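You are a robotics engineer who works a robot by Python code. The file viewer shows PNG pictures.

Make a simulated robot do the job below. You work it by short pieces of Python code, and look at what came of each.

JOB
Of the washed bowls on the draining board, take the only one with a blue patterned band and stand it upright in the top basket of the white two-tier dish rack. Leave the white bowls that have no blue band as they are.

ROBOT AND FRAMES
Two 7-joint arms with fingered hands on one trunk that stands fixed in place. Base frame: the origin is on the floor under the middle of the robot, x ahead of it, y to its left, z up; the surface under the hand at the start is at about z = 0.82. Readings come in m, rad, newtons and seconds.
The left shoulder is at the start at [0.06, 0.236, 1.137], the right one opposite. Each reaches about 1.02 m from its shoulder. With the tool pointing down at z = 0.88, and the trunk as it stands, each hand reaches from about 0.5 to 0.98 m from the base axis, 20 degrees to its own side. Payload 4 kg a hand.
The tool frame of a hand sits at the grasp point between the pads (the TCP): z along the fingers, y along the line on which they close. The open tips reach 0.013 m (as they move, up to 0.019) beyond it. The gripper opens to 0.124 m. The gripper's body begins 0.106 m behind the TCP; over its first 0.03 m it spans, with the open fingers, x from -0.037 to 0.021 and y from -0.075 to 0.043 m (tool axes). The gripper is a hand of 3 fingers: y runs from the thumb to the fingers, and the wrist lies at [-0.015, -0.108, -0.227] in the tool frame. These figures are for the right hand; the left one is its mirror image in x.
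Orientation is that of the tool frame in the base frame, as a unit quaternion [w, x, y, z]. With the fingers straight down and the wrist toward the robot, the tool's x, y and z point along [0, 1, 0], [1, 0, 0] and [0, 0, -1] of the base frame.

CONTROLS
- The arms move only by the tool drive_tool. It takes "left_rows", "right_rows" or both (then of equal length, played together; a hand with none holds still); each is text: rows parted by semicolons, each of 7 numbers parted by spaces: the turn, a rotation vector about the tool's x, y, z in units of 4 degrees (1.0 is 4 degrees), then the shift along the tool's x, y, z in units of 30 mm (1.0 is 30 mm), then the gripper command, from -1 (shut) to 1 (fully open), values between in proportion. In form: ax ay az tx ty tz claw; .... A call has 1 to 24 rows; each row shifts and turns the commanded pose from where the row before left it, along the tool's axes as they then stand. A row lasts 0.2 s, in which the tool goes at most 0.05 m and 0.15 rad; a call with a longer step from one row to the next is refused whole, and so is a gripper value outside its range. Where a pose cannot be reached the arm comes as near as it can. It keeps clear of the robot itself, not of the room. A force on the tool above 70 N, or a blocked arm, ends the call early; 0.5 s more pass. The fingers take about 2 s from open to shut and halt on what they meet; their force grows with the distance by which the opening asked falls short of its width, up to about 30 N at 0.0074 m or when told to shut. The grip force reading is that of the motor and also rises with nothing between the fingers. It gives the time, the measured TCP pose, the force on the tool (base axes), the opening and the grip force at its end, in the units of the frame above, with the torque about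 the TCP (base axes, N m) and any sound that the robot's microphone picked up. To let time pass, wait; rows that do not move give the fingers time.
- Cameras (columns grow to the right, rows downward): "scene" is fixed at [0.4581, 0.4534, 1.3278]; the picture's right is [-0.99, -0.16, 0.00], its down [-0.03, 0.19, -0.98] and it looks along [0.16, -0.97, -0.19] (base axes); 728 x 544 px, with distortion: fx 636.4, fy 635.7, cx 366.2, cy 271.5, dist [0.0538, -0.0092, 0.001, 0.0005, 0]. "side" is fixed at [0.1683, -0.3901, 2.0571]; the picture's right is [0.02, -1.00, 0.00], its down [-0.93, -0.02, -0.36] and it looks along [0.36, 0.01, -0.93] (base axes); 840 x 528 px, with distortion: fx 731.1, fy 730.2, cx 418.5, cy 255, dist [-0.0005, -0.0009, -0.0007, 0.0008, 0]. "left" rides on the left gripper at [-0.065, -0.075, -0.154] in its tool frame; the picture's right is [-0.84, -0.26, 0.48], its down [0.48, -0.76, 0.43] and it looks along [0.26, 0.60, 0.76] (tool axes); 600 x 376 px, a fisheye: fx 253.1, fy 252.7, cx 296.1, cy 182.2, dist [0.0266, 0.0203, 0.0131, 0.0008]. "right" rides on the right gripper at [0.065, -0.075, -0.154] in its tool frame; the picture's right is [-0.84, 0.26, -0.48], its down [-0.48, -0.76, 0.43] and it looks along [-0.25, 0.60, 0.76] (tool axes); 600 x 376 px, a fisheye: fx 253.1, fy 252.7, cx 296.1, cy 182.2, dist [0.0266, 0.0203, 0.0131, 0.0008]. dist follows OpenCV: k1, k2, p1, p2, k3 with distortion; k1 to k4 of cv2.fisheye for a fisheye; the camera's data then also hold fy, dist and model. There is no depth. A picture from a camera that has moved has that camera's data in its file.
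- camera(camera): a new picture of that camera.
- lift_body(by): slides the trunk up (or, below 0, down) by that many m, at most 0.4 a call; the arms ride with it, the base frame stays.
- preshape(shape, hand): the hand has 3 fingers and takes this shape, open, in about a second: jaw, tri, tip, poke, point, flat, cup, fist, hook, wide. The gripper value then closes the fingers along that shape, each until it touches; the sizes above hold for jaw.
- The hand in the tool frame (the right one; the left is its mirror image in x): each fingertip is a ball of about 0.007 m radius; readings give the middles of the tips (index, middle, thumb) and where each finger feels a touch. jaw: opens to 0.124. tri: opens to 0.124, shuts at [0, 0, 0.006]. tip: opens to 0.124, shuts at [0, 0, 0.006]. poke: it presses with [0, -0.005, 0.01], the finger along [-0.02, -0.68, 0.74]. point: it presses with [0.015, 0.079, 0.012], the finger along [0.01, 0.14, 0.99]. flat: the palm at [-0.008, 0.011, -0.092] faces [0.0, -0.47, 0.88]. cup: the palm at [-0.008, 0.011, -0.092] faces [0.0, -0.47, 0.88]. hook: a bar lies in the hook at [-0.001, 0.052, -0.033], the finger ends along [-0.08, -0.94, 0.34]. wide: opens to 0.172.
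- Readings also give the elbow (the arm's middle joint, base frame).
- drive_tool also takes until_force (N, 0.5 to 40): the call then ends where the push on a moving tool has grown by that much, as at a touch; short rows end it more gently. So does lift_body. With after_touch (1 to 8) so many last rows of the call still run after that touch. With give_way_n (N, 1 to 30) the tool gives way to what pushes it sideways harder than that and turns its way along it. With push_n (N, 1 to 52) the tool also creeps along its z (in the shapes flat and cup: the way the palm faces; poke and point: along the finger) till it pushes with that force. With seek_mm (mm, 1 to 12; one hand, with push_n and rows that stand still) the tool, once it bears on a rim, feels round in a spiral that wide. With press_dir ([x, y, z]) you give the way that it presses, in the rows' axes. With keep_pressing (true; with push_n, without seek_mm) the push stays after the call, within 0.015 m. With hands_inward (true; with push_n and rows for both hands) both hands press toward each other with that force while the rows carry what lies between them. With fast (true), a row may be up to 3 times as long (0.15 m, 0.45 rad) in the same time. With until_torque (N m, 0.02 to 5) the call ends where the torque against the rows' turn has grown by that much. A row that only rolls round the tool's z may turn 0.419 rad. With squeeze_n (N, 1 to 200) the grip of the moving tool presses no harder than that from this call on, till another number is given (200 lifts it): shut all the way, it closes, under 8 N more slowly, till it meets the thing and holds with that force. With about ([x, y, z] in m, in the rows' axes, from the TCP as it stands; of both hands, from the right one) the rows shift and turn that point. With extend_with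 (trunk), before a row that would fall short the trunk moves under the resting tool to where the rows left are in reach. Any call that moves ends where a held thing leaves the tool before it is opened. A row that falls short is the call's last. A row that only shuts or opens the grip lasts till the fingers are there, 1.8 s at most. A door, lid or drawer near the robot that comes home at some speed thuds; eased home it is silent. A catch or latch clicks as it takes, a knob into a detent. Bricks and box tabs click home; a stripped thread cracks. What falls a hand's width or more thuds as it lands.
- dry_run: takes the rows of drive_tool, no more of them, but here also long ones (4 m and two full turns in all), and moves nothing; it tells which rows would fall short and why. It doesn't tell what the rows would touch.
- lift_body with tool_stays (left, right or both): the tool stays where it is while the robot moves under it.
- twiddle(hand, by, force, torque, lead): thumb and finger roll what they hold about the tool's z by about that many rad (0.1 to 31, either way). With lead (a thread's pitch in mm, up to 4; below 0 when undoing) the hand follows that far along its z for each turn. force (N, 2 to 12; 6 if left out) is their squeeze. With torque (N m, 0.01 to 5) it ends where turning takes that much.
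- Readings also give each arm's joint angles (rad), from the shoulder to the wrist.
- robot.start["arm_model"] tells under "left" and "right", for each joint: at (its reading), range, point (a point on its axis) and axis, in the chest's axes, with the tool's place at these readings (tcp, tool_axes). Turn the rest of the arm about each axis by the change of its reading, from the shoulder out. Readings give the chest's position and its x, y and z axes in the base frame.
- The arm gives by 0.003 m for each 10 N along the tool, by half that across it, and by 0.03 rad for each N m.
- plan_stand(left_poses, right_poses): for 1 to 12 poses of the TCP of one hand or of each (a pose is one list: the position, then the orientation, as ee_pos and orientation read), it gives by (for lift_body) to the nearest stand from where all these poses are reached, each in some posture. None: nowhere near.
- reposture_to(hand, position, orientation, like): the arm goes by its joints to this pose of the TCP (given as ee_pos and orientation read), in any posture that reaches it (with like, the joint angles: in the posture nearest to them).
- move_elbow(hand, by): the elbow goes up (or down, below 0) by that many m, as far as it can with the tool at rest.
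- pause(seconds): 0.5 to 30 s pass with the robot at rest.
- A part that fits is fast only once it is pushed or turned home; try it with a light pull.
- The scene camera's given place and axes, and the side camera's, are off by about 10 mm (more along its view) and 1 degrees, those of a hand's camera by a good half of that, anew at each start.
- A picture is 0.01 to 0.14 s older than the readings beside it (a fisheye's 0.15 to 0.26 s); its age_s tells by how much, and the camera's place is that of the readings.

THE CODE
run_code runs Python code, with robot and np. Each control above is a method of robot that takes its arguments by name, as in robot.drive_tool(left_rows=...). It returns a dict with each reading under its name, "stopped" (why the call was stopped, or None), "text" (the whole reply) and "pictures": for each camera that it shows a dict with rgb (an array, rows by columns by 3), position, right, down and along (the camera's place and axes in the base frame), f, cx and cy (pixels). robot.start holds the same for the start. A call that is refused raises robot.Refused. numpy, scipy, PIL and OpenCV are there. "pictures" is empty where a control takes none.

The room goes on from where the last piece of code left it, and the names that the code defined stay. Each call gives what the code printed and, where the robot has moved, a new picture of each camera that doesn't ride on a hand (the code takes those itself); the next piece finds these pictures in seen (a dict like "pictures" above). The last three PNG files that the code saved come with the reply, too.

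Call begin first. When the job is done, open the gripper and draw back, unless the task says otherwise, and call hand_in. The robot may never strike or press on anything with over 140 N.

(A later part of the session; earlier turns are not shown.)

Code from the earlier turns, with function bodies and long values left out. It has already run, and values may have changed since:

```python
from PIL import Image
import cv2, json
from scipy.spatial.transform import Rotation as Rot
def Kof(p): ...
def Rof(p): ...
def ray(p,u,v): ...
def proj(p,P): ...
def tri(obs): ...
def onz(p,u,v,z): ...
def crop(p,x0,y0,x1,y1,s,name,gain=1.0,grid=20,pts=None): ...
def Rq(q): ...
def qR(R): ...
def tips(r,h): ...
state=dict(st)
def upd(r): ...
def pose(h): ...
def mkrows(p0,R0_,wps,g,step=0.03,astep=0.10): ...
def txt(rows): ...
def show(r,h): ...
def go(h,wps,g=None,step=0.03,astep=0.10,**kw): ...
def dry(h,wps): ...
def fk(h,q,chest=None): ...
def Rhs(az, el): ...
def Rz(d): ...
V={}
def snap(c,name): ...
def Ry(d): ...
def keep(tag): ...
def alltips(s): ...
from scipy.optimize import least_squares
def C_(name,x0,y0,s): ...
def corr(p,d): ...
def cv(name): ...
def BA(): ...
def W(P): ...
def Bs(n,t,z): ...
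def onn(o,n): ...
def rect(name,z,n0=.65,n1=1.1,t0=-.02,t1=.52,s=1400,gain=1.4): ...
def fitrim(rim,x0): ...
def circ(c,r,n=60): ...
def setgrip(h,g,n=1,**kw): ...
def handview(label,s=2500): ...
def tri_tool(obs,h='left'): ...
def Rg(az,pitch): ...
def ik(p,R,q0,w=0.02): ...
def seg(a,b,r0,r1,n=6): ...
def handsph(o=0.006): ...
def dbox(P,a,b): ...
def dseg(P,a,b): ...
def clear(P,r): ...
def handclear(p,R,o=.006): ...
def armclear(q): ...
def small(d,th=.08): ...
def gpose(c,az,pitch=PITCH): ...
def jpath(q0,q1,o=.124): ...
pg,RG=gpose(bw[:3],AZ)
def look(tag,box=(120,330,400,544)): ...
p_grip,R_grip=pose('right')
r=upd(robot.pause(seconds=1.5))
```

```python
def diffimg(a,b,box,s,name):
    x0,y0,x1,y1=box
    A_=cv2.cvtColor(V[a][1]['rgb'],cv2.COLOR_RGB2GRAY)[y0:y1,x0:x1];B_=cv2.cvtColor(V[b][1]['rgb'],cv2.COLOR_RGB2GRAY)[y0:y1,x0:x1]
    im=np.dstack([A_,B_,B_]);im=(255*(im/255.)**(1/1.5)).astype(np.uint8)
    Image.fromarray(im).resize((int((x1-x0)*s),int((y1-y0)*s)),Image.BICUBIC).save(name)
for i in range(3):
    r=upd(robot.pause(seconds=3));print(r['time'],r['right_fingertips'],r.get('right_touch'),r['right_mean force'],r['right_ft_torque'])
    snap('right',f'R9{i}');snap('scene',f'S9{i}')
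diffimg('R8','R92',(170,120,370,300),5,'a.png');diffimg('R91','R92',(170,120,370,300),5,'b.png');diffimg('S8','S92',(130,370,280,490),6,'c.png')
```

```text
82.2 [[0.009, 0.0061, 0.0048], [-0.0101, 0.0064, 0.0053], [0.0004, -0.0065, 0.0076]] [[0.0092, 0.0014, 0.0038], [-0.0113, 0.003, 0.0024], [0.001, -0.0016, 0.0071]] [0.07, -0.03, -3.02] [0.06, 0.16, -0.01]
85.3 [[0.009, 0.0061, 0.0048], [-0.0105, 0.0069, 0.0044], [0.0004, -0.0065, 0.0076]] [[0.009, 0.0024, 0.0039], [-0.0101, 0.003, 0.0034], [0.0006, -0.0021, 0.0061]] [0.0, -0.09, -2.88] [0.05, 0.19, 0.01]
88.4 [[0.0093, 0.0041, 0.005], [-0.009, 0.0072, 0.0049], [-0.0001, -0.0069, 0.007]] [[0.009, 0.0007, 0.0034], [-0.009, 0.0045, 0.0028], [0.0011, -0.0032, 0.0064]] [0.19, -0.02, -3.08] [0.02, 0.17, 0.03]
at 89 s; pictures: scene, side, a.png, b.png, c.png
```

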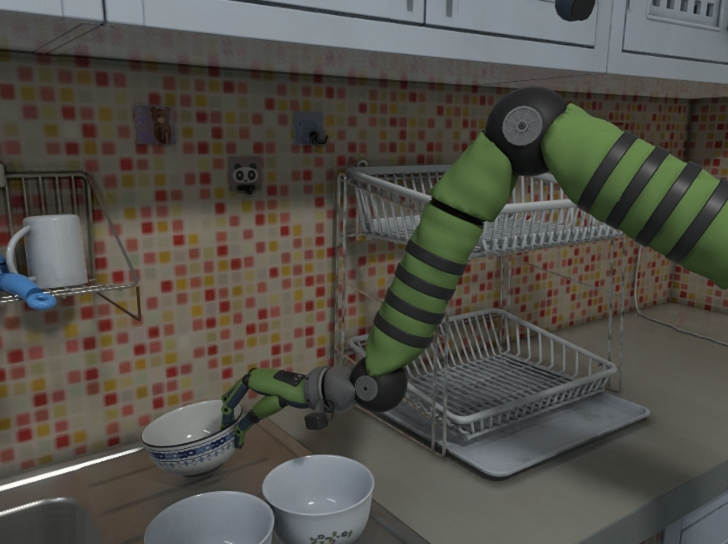

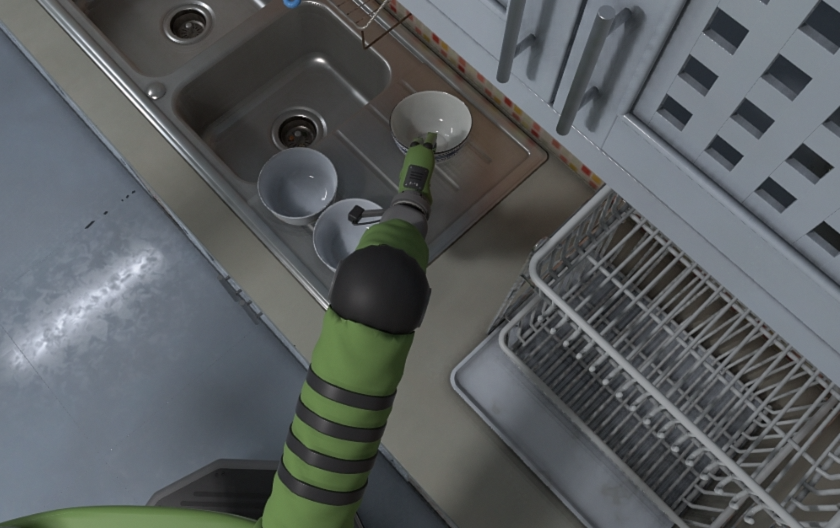

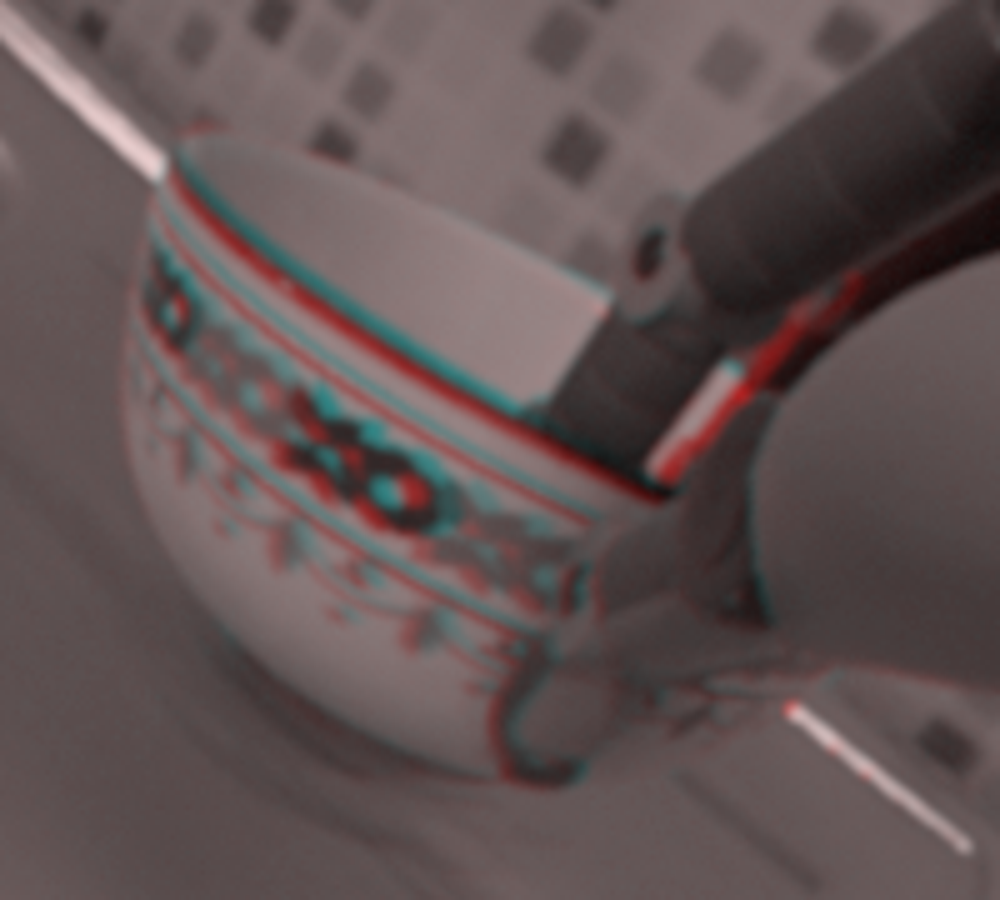

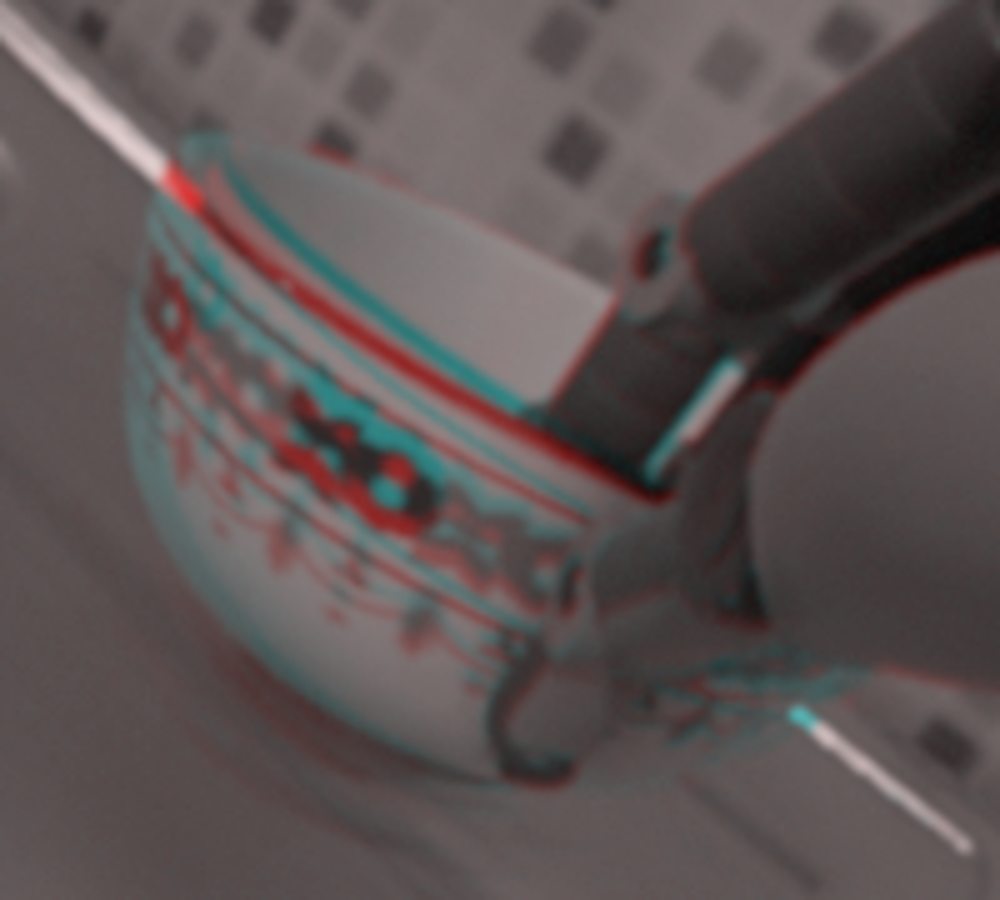

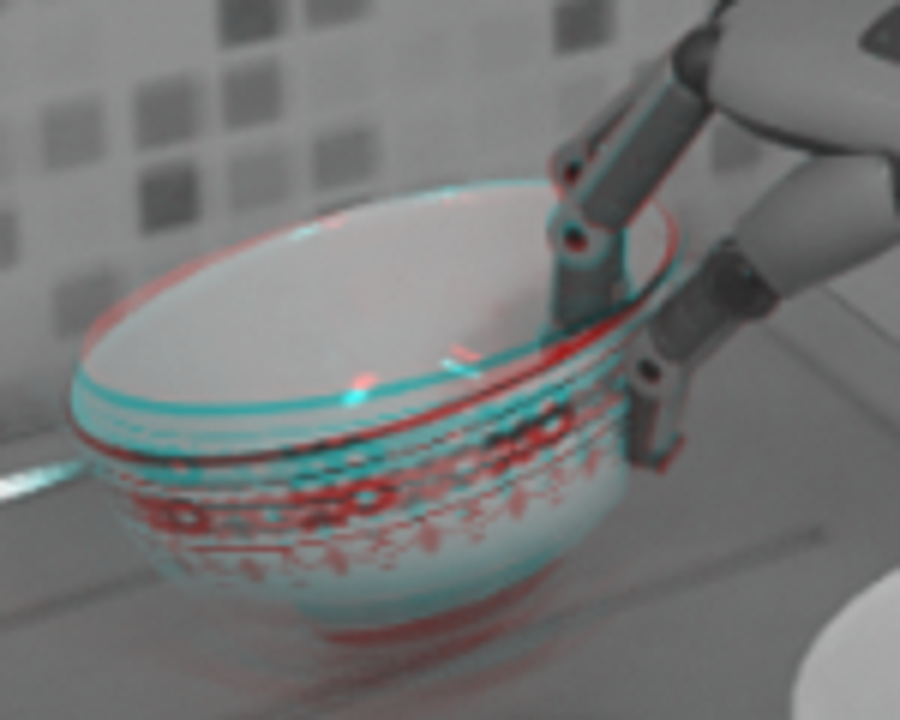

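```python
def burst(n,tag,dt=.5,cam='right',box=(180,120,360,290),s=2.2,cols=4,name='a.png'):
    ims=[]
    for i in range(n):
        r=upd(robot.pause(seconds=dt));p=snap(cam,f'{tag}{i}')
        print(r['time'],np.round(np.array(r['right_fingertips'])*1000,1).tolist(),'gf',r['right_gripper_force'],r['right_mean force'],r['right_ft_torque'])
        x0,y0,x1,y1=box;a=(255*(p['rgb'][y0:y1,x0:x1]/255.)**(1/1.5)).astype(np.uint8)
        a=cv2.resize(a,None,fx=s,fy=s,interpolation=cv2.INTER_CUBIC)
        for x in range(0,a.shape[1],44):
            for y in range(0,a.shape[0],44): cv2.circle(a,(x,y),1,(255,0,0),-1)
        cv2.putText(a,str(r['time']),(5,15),0,.5,(255,255,0));ims.append(a)
    while len(ims)%cols: ims.append(0*ims[0])
    Image.fromarray(np.vstack([np.hstack(ims[i:i+cols]) for i in range(0,len(ims),cols)])).save(name)
burst(8,'b1_')
```

```text
91.0 [[6.5, 5.7, 4.8], [-10.4, 7.0, 5.3], [-0.9, -6.5, 7.1]] gf 30.1 [-0.21, -0.16, -2.94] [0.05, 0.2, -0.01]
91.6 [[6.5, 5.7, 4.8], [-10.4, 7.0, 5.3], [-0.9, -6.5, 7.1]] gf 29.6 [0.05, 0.36, -3.02] [0.09, 0.2, 0.02]
92.2 [[6.5, 5.7, 4.8], [-10.4, 7.0, 5.3], [-0.9, -6.5, 7.1]] gf 30.2 [0.5, -0.46, -2.92] [0.03, 0.2, 0.01]
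92.8 [[6.5, 5.7, 4.8], [-10.4, 7.0, 5.3], [-0.9, -6.5, 7.1]] gf 30.3 [-0.29, 0.06, -3.45] [0.05, 0.21, 0.01]
93.3 [[6.5, 5.7, 4.8], [-10.4, 7.0, 5.3], [-2.7, -6.0, 6.7]] gf 30.4 [-0.06, 0.18, -3.19] [0.07, 0.21, 0.03]
93.9 [[6.5, 5.7, 4.8], [-10.4, 7.0, 5.3], [-2.7, -6.0, 6.7]] gf 30.3 [-0.11, -0.04, -3.17] [0.06, 0.18, -0.02]
94.5 [[6.5, 5.7, 4.8], [-10.4, 7.0, 5.3], [-2.7, -6.0, 6.7]] gf 29.8 [0.05, -0.03, -2.93] [0.05, 0.17, -0.02]
95.1 [[6.5, 5.7, 4.8], [-10.4, 7.0, 5.3], [-2.7, -6.0, 6.7]] gf 30.0 [-0.38, -0.19, -2.78] [0.04, 0.2, -0.01]
at 95 s; pictures: scene, side, a.png
```

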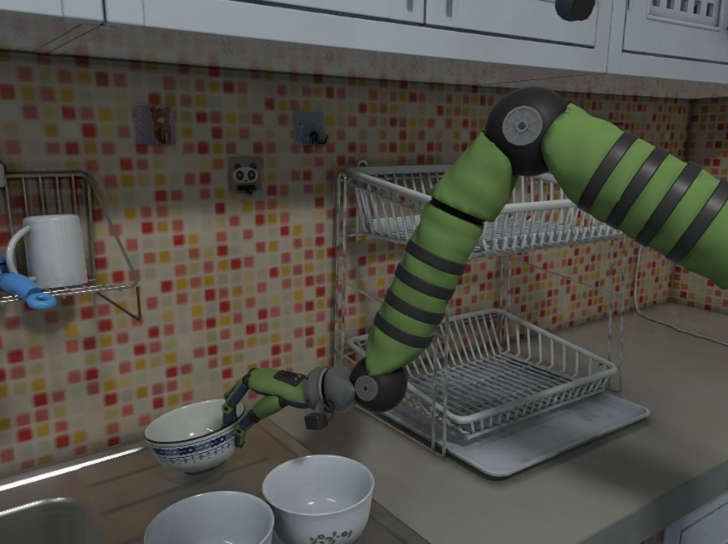

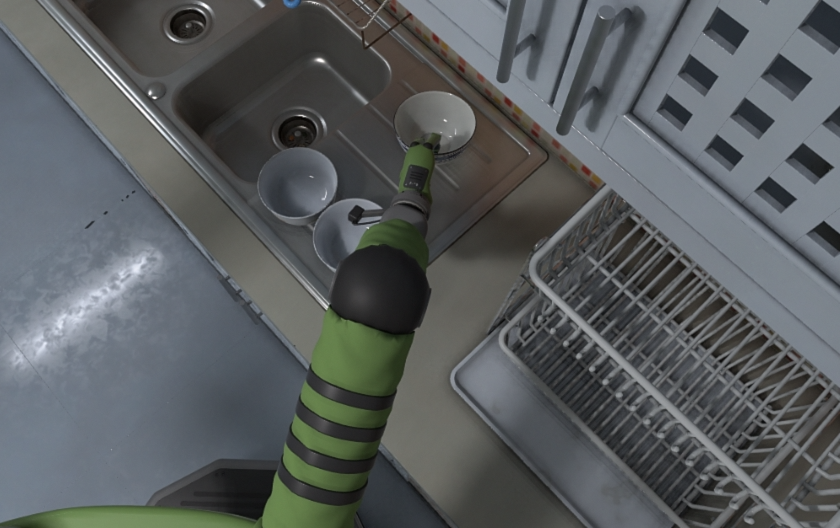

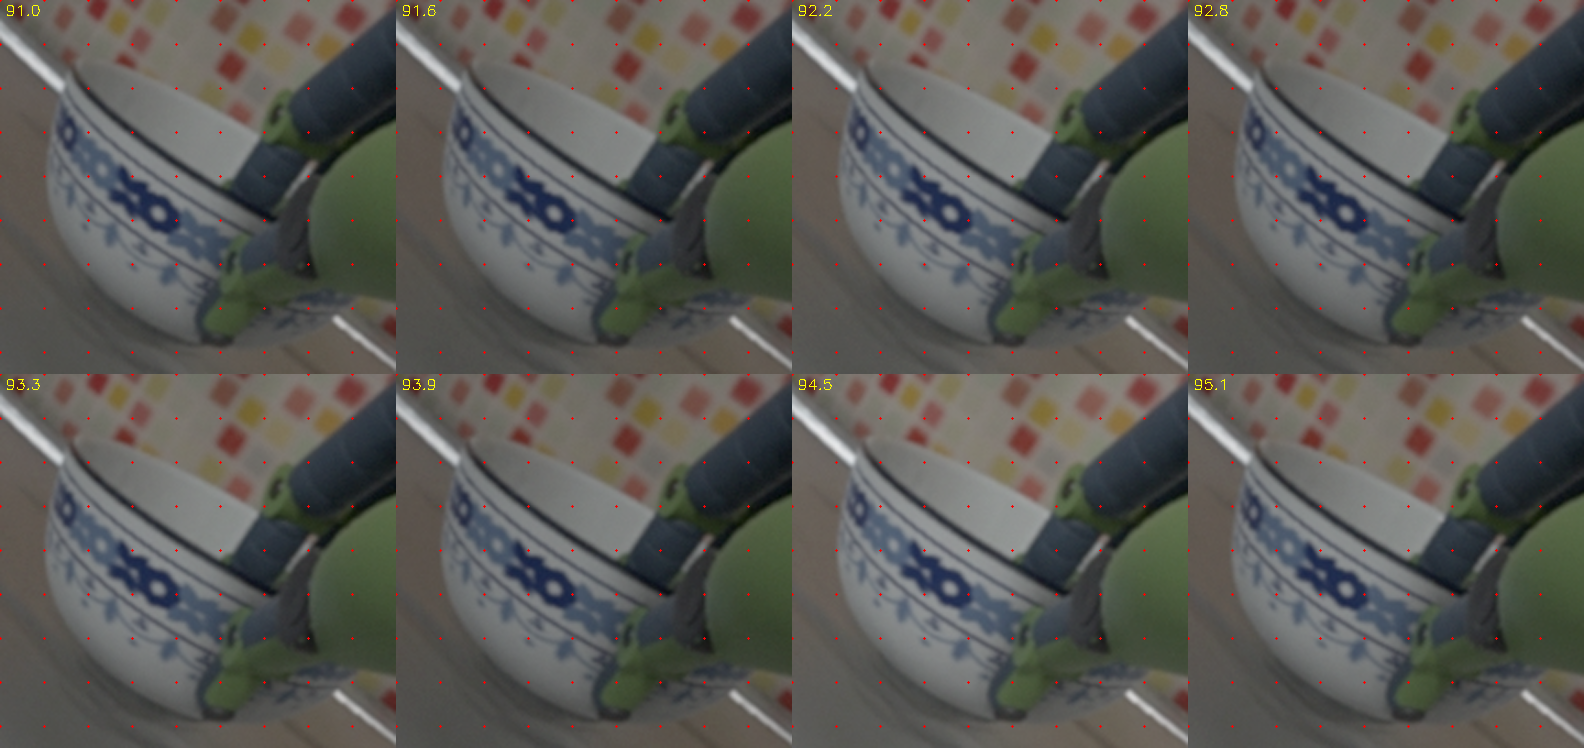

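```python
r=setgrip('right',-1,3,squeeze_n=20)
burst(12,'b2_',dt=1.2)
```

```text
-1 open 0.0 gf 19.9 tips [[0.0077, 0.0028, 0.004], [-0.0081, 0.0092, 0.0061], [-0.002, -0.0068, 0.0071]] F [0.3, 0.1, -2.8] None {'left_mean force': [-0.01, 0.24, 0.29], 'right_mean force': [-0.24, -0.02, -2.78], 'right_touch': [[0.0073, -0.0005, 0.0021], [-0.0107, 0.0059, 0.0038], [-0.0005, -0.0026, 0.0073]]}
99.5 [[7.0, 5.0, 4.6], [-7.0, 6.2, 4.8], [0.7, -6.6, 7.4]] gf 20.1 [0.01, -0.14, -3.24] [0.04, 0.19, 0.0]
100.8 [[9.8, 5.0, 4.6], [-8.4, 6.6, 4.4], [0.8, -8.7, 7.2]] gf 19.8 [-0.04, 0.09, -3.03] [0.05, 0.17, -0.05]
102.0 [[9.8, 5.0, 4.6], [-7.4, 5.8, 3.7], [2.3, -7.5, 7.0]] gf 19.5 [0.2, 0.26, -2.87] [0.03, 0.21, 0.0]
103.3 [[9.8, 5.0, 4.6], [-7.4, 5.8, 3.7], [2.3, -7.5, 7.0]] gf 19.4 [0.24, -0.06, -3.21] [0.05, 0.22, 0.02]
104.5 [[9.8, 5.0, 4.6], [-7.4, 5.8, 3.7], [1.2, -8.5, 7.6]] gf 20.2 [0.03, -0.06, -2.79] [0.05, 0.2, 0.0]
105.8 [[9.8, 5.0, 4.6], [-9.7, 6.3, 5.1], [-0.7, -6.6, 7.2]] gf 19.7 [0.0, -0.07, -3.23] [0.04, 0.19, -0.03]
107.1 [[9.8, 5.0, 4.6], [-8.0, 7.1, 5.6], [0.8, -6.9, 7.7]] gf 19.9 [0.11, -0.22, -2.94] [0.07, 0.19, -0.05]
108.3 [[9.8, 5.0, 4.6], [-8.0, 7.1, 5.6], [0.8, -6.9, 7.7]] gf 19.7 [-0.18, -0.12, -3.13] [0.06, 0.22, 0.0]
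109.6 [[9.8, 5.0, 4.6], [-8.0, 7.1, 5.6], [0.8, -6.9, 7.7]] gf 20.0 [0.08, 0.0, -2.89] [0.05, 0.2, 0.0]
110.9 [[9.8, 5.0, 4.6], [-8.0, 7.1, 5.6], [0.8, -6.9, 7.7]] gf 19.5 [0.14, -0.1, -3.11] [0.06, 0.21, -0.02]
112.1 [[9.8, 5.0, 4.6], [-8.0, 7.1, 5.6], [0.8, -6.9, 7.7]] gf 19.9 [0.02, -0.02, -3.23] [0.06, 0.21, -0.03]
113.4 [[9.8, 5.0, 4.6], [-8.0, 7.1, 5.6], [0.8, -6.9, 7.7]] gf 19.8 [0.15, -0.04, -3.23] [0.04, 0.19, -0.06]
at 113 s; pictures: scene, side, a.png
```

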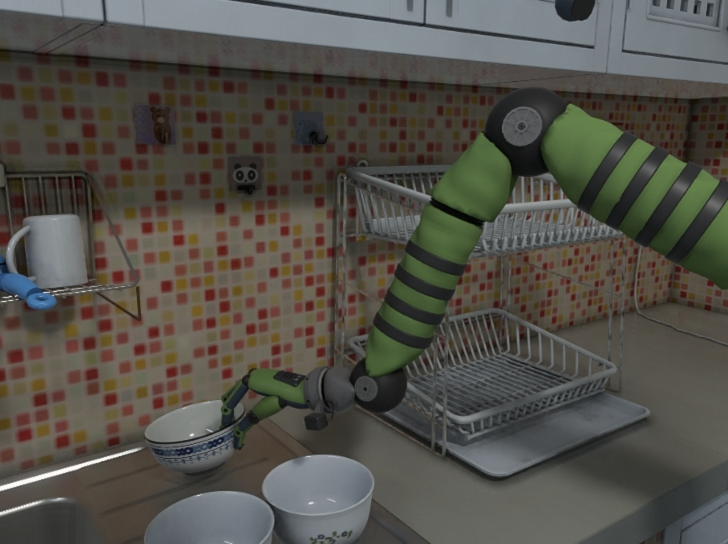

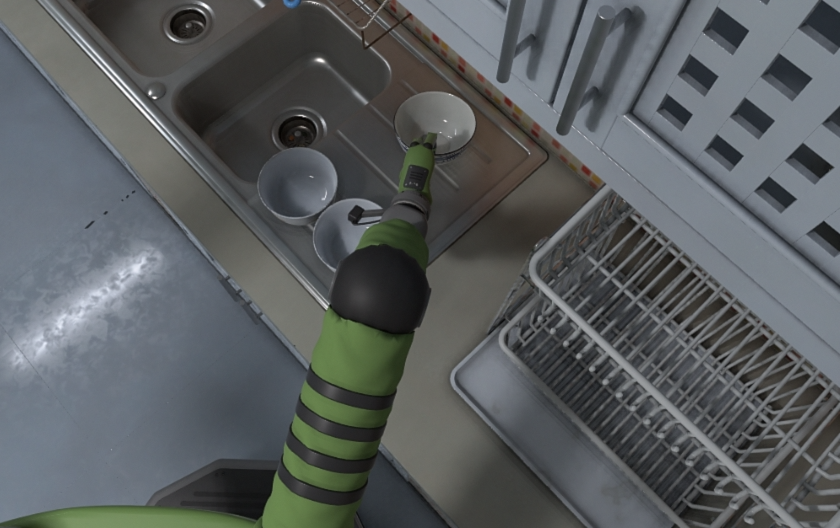

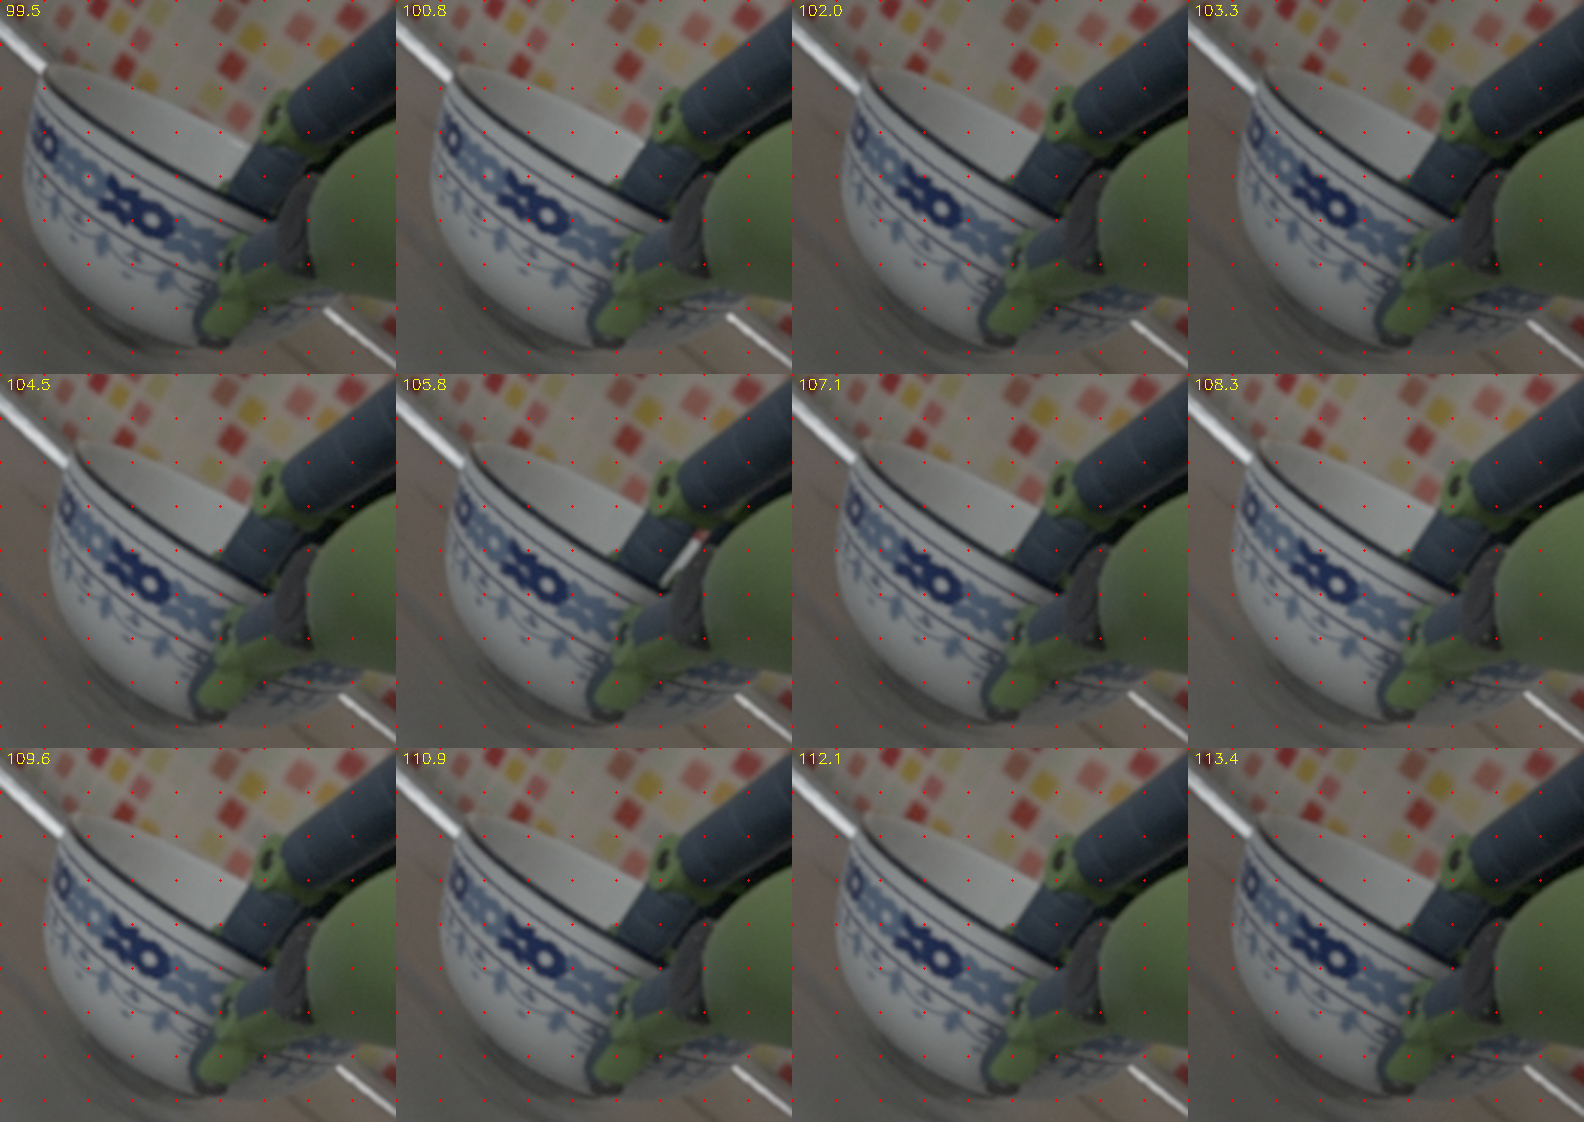

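```python
keep('8')
V['Rh']=V['b2_11']
crop(V['8scene'][1],130,370,280,490,7,'a.png',1.5,grid=20)
crop(V['8side'][1],380,80,490,175,9,'b.png',1.3,grid=20)
crop(V['Rh'][1],180,120,360,290,6,'c.png',1.5,grid=20)
```

```text
at 113 s; pictures: a.png, b.png, c.png
```

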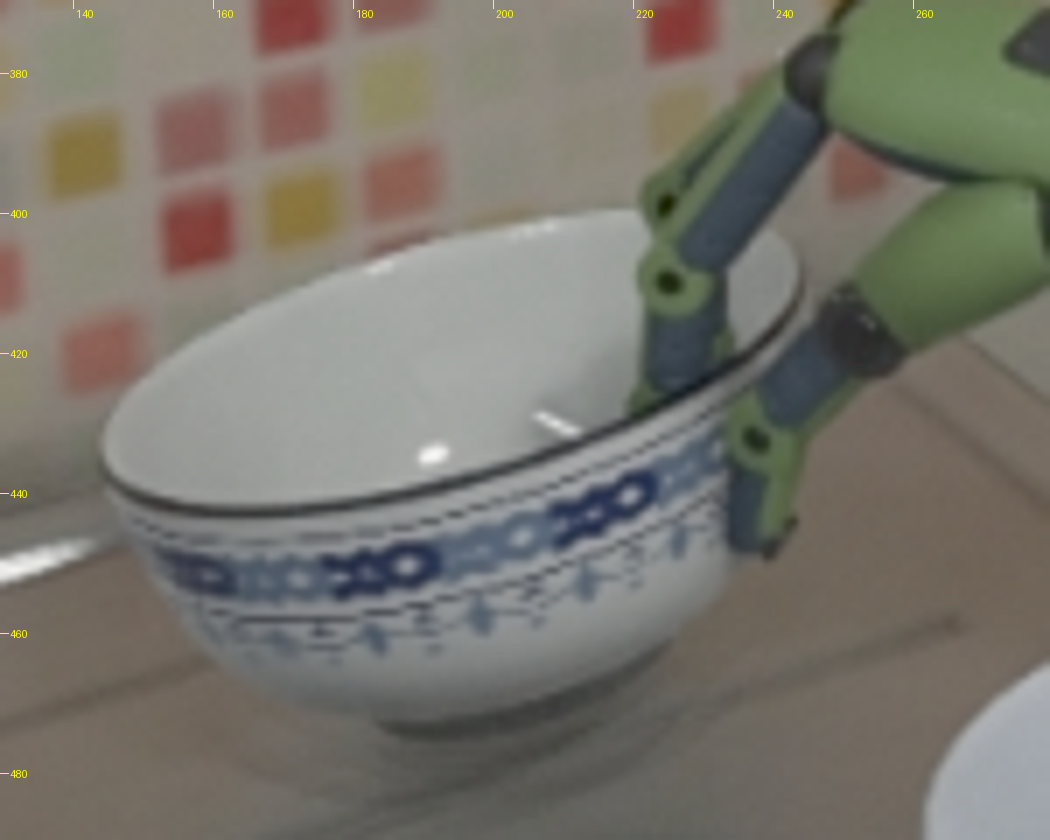

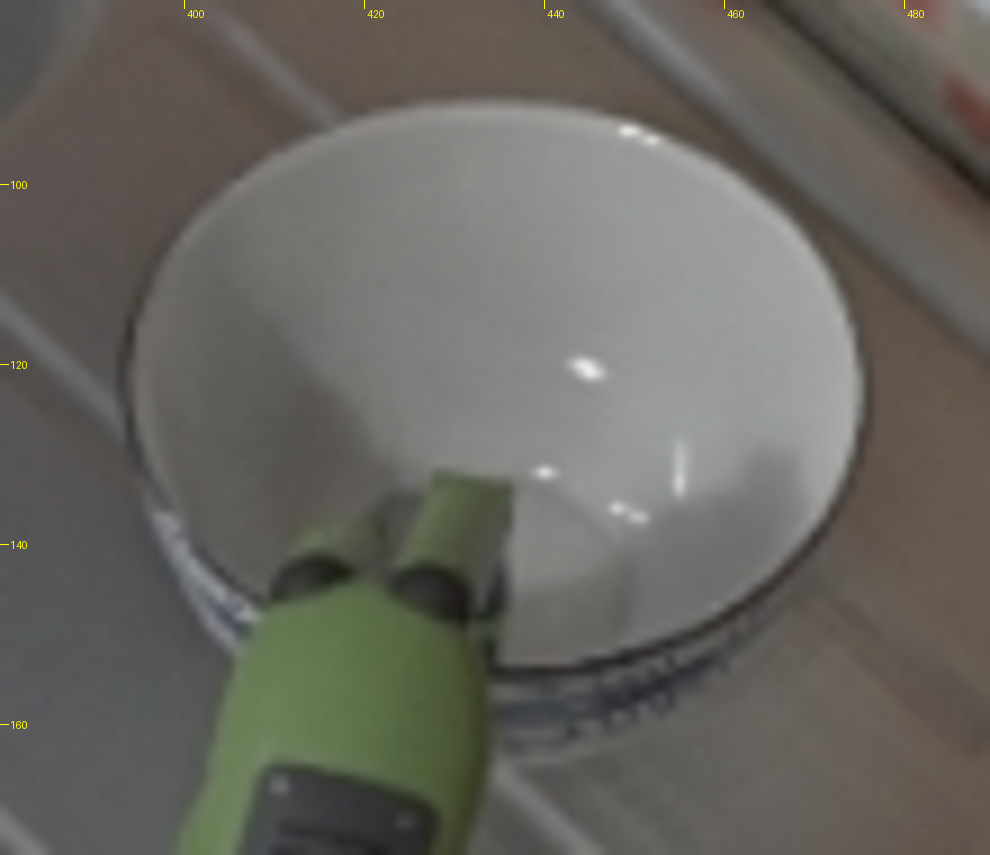

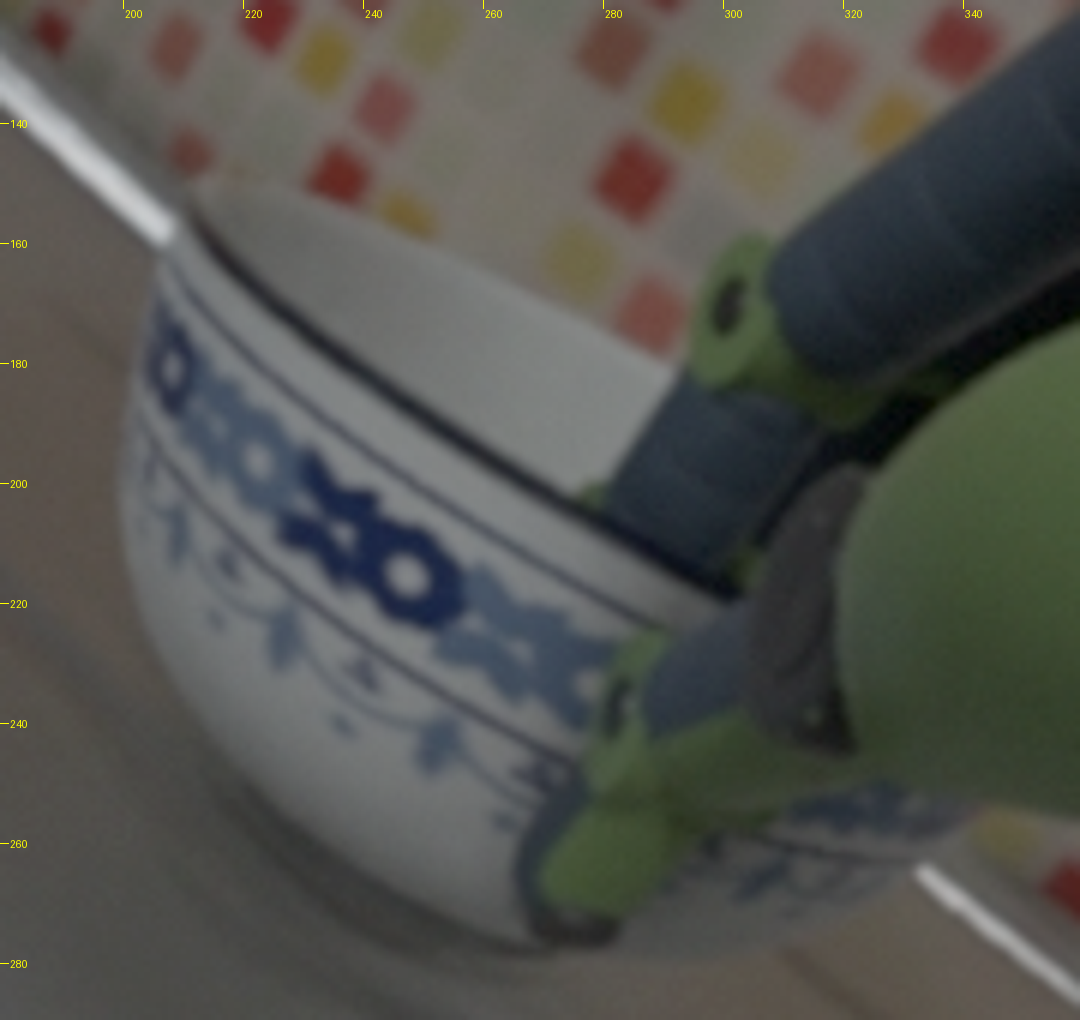

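```python
a_=C_('8scene',130,370,7);b_=C_('8side',380,80,9);c_=C_('Rh',180,120,6)
rimh=[a_(*x) for x in [(101,455),(130,395),(220,318),(350,262),(480,225),(620,208),(780,238),(804,280),(770,335),(690,392),(560,450),(400,497),(250,515),(150,500)]]
rimh+=[b_(*x) for x in [(124,380),(165,252),(300,142),(490,99),(680,146),(810,250),(866,395),(820,545),(700,637),(540,672),(200,565),(145,480)]]
rimh+=[c_(*x) for x in [(192,205),(225,262),(300,326),(420,412),(560,502),(720,590),(260,185),(450,252),(650,358)]]
def fittilt(pts,x0,r=.0747):
    rs=[ray(cv(n),u,v) for n,u,v in pts]
    def res(x):
        Rb=Rot.from_rotvec([x[3],x[4],0]).as_matrix();Cc=circ([0,0,0],r,720)@Rb.T+x[:3]
        return np.array([np.linalg.norm(np.cross(Cc-o,d),axis=1).min() for o,d in rs])
    s=least_squares(res,x0,x_scale=[.01,.01,.01,.1,.1],diff_step=None);print('rms',np.sqrt((res(s.x)**2).mean()).round(4))
    return s.x[:3],Rot.from_rotvec([s.x[3],s.x[4],0]).as_matrix()[:,2]
cb,ab=fittilt(rimh,[.86,-.407,.905,.04,.15])
p0,R0_=pose('right')
cT=R0_.T@(cb-p0);aT=R0_.T@ab
print('centre',cb.round(4),'axis',ab.round(3),'tilt',np.degrees(np.arccos(ab[2])).round(1),'in tool',cT.round(4),aT.round(3),'pitch for upright',np.degrees(np.arctan2(aT[1],-aT[2])).round(1),'roll',np.degrees(np.arcsin(aT[0])).round(1))
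prof=[(0,.0747),(.01,.073),(.02,.0705),(.03,.067),(.04,.0625),(.05,.056),(.06,.048),(.066,.04),(.072,.034)]
def bowlpts(p,R):
    a=R@aT;c=p+R@cT;u=np.cross(a,[0,1,0]);u/=np.linalg.norm(u);v=np.cross(a,u)
    t=np.linspace(0,2*np.pi,48,endpoint=False)
    return np.concatenate([c-d*a+r*(np.outer(np.cos(t),u)+np.outer(np.sin(t),v)) for d,r in prof])
def allclear(p,R,o=.006):
    P=bowlpts(p,R);return 'hand',small(handclear(p,R,o),.06),'bowl',small(clear(P,np.zeros(len(P))),.06)
print(allclear(p0,R0_))
def place(nc_,tc_,zfoot,az,pitch):
    R=Rg(az,pitch);P=bowlpts(np.zeros(3),R);foot=P[-48:].mean(0)
    p=Bs(nc_,tc_,0)-foot;p[2]=zfoot-P[:,2].min();return p,R
for pitch in(37,40,43,46):
    for nc_ in(.80,.83,.86):
        p,R=place(nc_,.2,1.156,-45,pitch);print(pitch,nc_,W(p),allclear(p,R,.04))
    p,R=place(.83,.2,1.25,-45,pitch);print('  pass',W(p),allclear(p,R))
```

```text
rms 0.0011
centre [ 0.8555 -0.4031  0.9041] axis [ 0.161 -0.002  0.987] tilt 9.3 in tool [0.0045 0.0651 0.0282] [ 0.033  0.716 -0.697] pitch for upright 45.8 roll 1.9
('hand', {'counter': 0.042, 'wr': 0.048}, 'bowl', {'counter': 0.002})
37 0.8 [0.7421 0.2023 1.2158] ('hand', {'rackF': 0.002, 'floor': 0.03}, 'bowl', {'rackF': 0.033, 'floor': 0.0})
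37 0.83 [0.7721 0.2023 1.2158] ('hand', {'rackF': 0.024, 'floor': 0.03}, 'bowl', {'floor': 0.0})
37 0.86 [0.8021 0.2023 1.2158] ('hand', {'rackF': 0.041, 'floor': 0.03}, 'bowl', {'floor': 0.0})
  pass [0.7721 0.2023 1.3098] ('hand', {'cab': 0.016}, 'bowl', {})
40 0.8 [0.7393 0.2024 1.211 ] ('hand', {'rackF': -0.005, 'floor': 0.025}, 'bowl', {'rackF': 0.029, 'floor': -0.0})
40 0.83 [0.7693 0.2024 1.211 ] ('hand', {'rackF': 0.016, 'floor': 0.025}, 'bowl', {'rackF': 0.059, 'floor': -0.0})
40 0.86 [0.7993 0.2024 1.211 ] ('hand', {'rackF': 0.03, 'floor': 0.025}, 'bowl', {'floor': -0.0})
  pass [0.7693 0.2024 1.305 ] ('hand', {'cab': 0.023}, 'bowl', {})
43 0.8 [0.7367 0.2024 1.2062] ('hand', {'rackF': -0.011, 'floor': 0.019}, 'bowl', {'rackF': 0.025, 'floor': 0.0})
43 0.83 [0.7667 0.2024 1.2062] ('hand', {'rackF': 0.008, 'floor': 0.019}, 'bowl', {'rackF': 0.054, 'floor': 0.0})
43 0.86 [0.7967 0.2024 1.2062] ('hand', {'rackF': 0.022, 'floor': 0.019}, 'bowl', {'floor': 0.0})
  pass [0.7667 0.2024 1.3002] ('hand', {'cab': 0.03}, 'bowl', {})
46 0.8 [0.7342 0.2024 1.2019] ('hand', {'rackF': -0.014, 'floor': 0.014}, 'bowl', {'rackF': 0.02, 'floor': 0.0})
46 0.83 [0.7642 0.2024 1.2019] ('hand', {'rackF': -0.001, 'floor': 0.014}, 'bowl', {'rackF': 0.05, 'floor': 0.0})
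46 0.86 [0.7942 0.2024 1.2019] ('hand', {'rackF': 0.017, 'floor': 0.014}, 'bowl', {'floor': 0.0})
  pass [0.7642 0.2024 1.2959] ('hand', {'cab': 0.036}, 'bowl', {})
at 113 s; pictures: none, as the robot has not moved
```

```python
TT=.237
w1=(p0+[0,0,.05],Rg(-15,40))
w2=(Bs(.76,-.23,1.02),Rg(-18,45))
w3=(Bs(.62,-.18,1.20),Rg(-25,45))
w4=(Bs(.60,-.13,1.325),Rg(-32,45))
w5=(Bs(.63,.06,1.325),Rg(-45,45))
w6=(Bs(.65,TT,1.315),Rg(-45,45))
w7=place(.76,TT,1.254,-45,45)
w8=place(.865,TT,1.250,-45,45)
w9=place(.865,TT,1.18,-45,43)
def checkpath(wps,o=.006,bowl=True,n=8):
    p,R=pose('right');q=np.array(state['right_joint angles'])
    for k,(p1,R1) in enumerate(wps):
        m={}
        for u in np.linspace(0,1,n+1)[1:]:
            pp=p+(p1-p)*u;RR=R@Rot.from_rotvec(Rot.from_matrix(R.T@R1).as_rotvec()*u).as_matrix()
            q,e=ik(pp,RR,q);P=bowlpts(pp,RR)
            ds=[('h',handclear(pp,RR,o)),('a',armclear(q))]+([('b',clear(P,np.zeros(len(P))))] if bowl else [])
            for t,d in ds:
                for kk,v in d.items(): m[t+':'+kk]=min(m.get(t+':'+kk,9),v)
        print(k,W(p1),q.round(2),round(e,3),small(m,.06));p,R=p1,R1
checkpath([w1,w2,w3,w4,w5,w6,w7,w8,w9])
d=dry('right',[w1,w2,w3,w4,w5,w6,w7,w8,w9])
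```

```text
0 [ 0.8316 -0.2841  0.9377] [ 0.05  0.8  -0.28  1.86  0.06 -0.93 -0.17] 0.0 {'h:counter': 0.049, 'h:wr': 0.053, 'b:counter': 0.008}
1 [ 0.76 -0.23  1.02] [-0.04  0.55 -0.3   2.21  0.13 -1.12 -0.23] 0.0 {}
2 [ 0.62 -0.18  1.2 ] [-0.35 -0.04 -0.14  2.5   0.78 -1.06 -0.78] 0.0 {}
3 [ 0.6   -0.13   1.325] [-0.41 -0.3  -0.    2.36  1.22 -1.08 -1.28] 0.0 {}
4 [0.63  0.06  1.325] [-0.29 -0.66 -0.15  2.46  1.2  -1.03 -1.47] 0.0 {'b:rackF': 0.052, 'b:rackL': 0.042}
5 [0.65  0.237 1.315] [-0.2  -1.01 -0.45  2.39  1.19 -0.68 -1.9 ] 0.0 {'b:rackF': 0.042, 'b:rackL': 0.045}
6 [0.695  0.2394 1.3011] [-0.31 -0.95 -0.59  2.33  1.04 -0.68 -1.82] 0.0 {'h:rackF': 0.055, 'b:rackF': 0.034}
7 [0.8    0.2394 1.2971] [-0.56 -0.79 -0.85  2.1   0.88 -0.64 -1.75] 0.0 {'h:cab': 0.033, 'h:rackF': 0.055, 'b:rackF': 0.045}
8 [0.8017 0.2394 1.2302] [-0.64 -0.86 -0.99  2.18  0.73 -0.69 -1.67] 0.0 {'h:cab': 0.042, 'h:rackF': 0.042, 'h:floor': 0.054, 'b:floor': 0.024}
every row is in reach
right fingertips at the last pose, as now bent (base frame): [[0.404, -0.736, 1.228], [0.393, -0.749, 1.23], [0.393, -0.736, 1.219]]
at 115 s; pictures: scene, side
```

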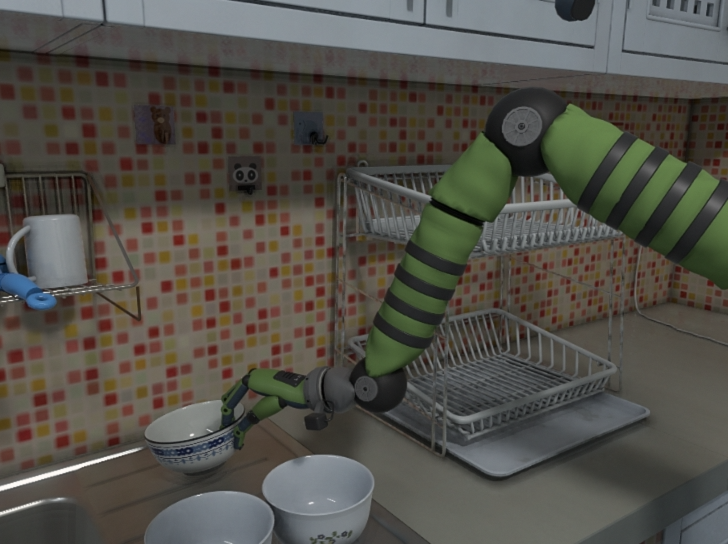

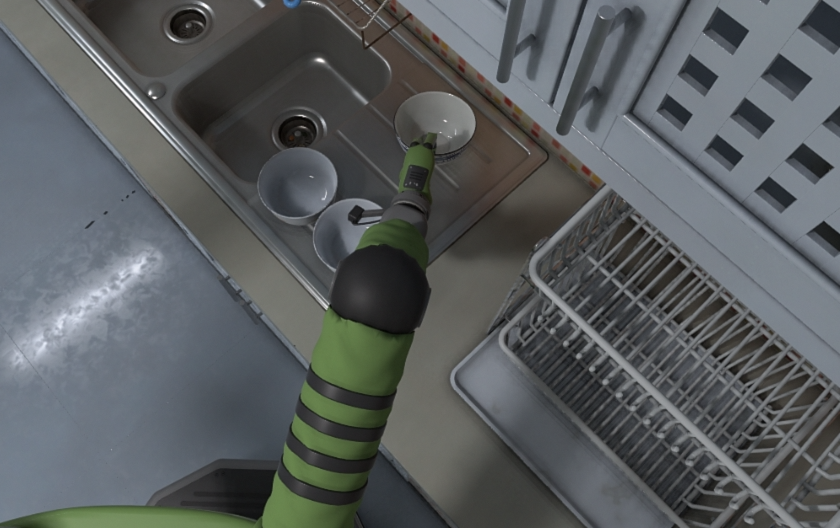

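```python
w2=(Bs(.79,-.21,1.01),Rg(-25,45))
w3=(Bs(.70,-.14,1.20),Rg(-36,45))
w4=(Bs(.62,-.10,1.325),Rg(-42,45))
checkpath([w1,w2,w3,w4,w5,w6],n=5)
d=dry('right',[w1,w2,w3,w4,w5,w6,w7,w8,w9])
if d['text'].startswith('every'):
    r=go('right',[w1,w2],step=.012,astep=.04)
    print(r['right_fingertips'],small(armclear(np.array(state['right_joint angles'])),.15))
    def overlay(tag,cams_=('right','scene')):
        p,R=pose('right');P=bowlpts(p,R);P=np.r_[P[:48],P[-48:]]
        for c,nm in zip(cams_,'abc'):
            snap(c,tag+c);pp=cv(tag+c);uv=proj(pp,P)
            if c=='right': crop(pp,120,60,440,340,3.2,nm+'.png',1.5,pts=uv)
            else:
                m=uv.mean(0).astype(int);h_,w_=pp['rgb'].shape[:2]
                x0=int(np.clip(m[0]-130,0,w_-300));y0=int(np.clip(m[1]-130,0,h_-230));crop(pp,x0,y0,x0+300,y0+230,4,nm+'.png',1.5,pts=uv)
    overlay('c1')
```

```text
0 [ 0.8316 -0.2841  0.9377] [ 0.05  0.8  -0.28  1.86  0.06 -0.93 -0.17] 0.0 {'h:counter': 0.052, 'h:wr': 0.056, 'b:counter': 0.013}
1 [ 0.79 -0.21  1.01] [-0.03  0.59 -0.31  2.15  0.25 -1.13 -0.25] 0.0 {}
2 [ 0.7  -0.14  1.2 ] [-0.28  0.03 -0.24  2.37  0.8  -1.07 -0.79] 0.0 {}
3 [ 0.62  -0.1    1.325] [-0.41 -0.26 -0.03  2.33  1.26 -1.24 -1.26] 0.0 {}
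4 [0.63  0.06  1.325] [-0.33 -0.66 -0.17  2.46  1.2  -1.06 -1.49] 0.0 {'b:rackF': 0.052, 'b:rackL': 0.042}
5 [0.65  0.237 1.315] [-0.24 -1.03 -0.45  2.39  1.19 -0.72 -1.93] 0.0 {'b:rackF': 0.042, 'b:rackL': 0.049}
every row is in reach
right fingertips at the last pose, as now bent (base frame): [[0.404, -0.736, 1.228], [0.392, -0.75, 1.23], [0.393, -0.737, 1.219]]
stop: None t 120.9 pos [0.7063, -0.4113, 1.0103] q [0.323, 0.781, 0.493, 0.207] F [1.1, -0.4, -2.3] T [0.1, 0.21, 0.0] open 0.0 gf 19.7 elbow [0.3127, -0.3436, 1.4285] J [-0.037, 0.588, -0.309, 2.155, 0.262, -1.141, -0.25]
   extra {'right_touch': [[0.0071, 0.0018, 0.0027], [-0.0096, 0.0031, 0.0029], [0.0, -0.0036, 0.0084]], "right joints allow a turn about the tool's z of": [5.411, -6.109]}
   err [0.0006 0.0013 0.0003] 0.47
[[0.0074, 0.0046, 0.0054], [-0.0103, 0.0069, 0.0053], [-0.0002, -0.0069, 0.007]] {'rackF': 0.112, 'rackL': 0.115, 'floor': 0.138}
at 121 s; pictures: scene, side, a.png, b.png
```

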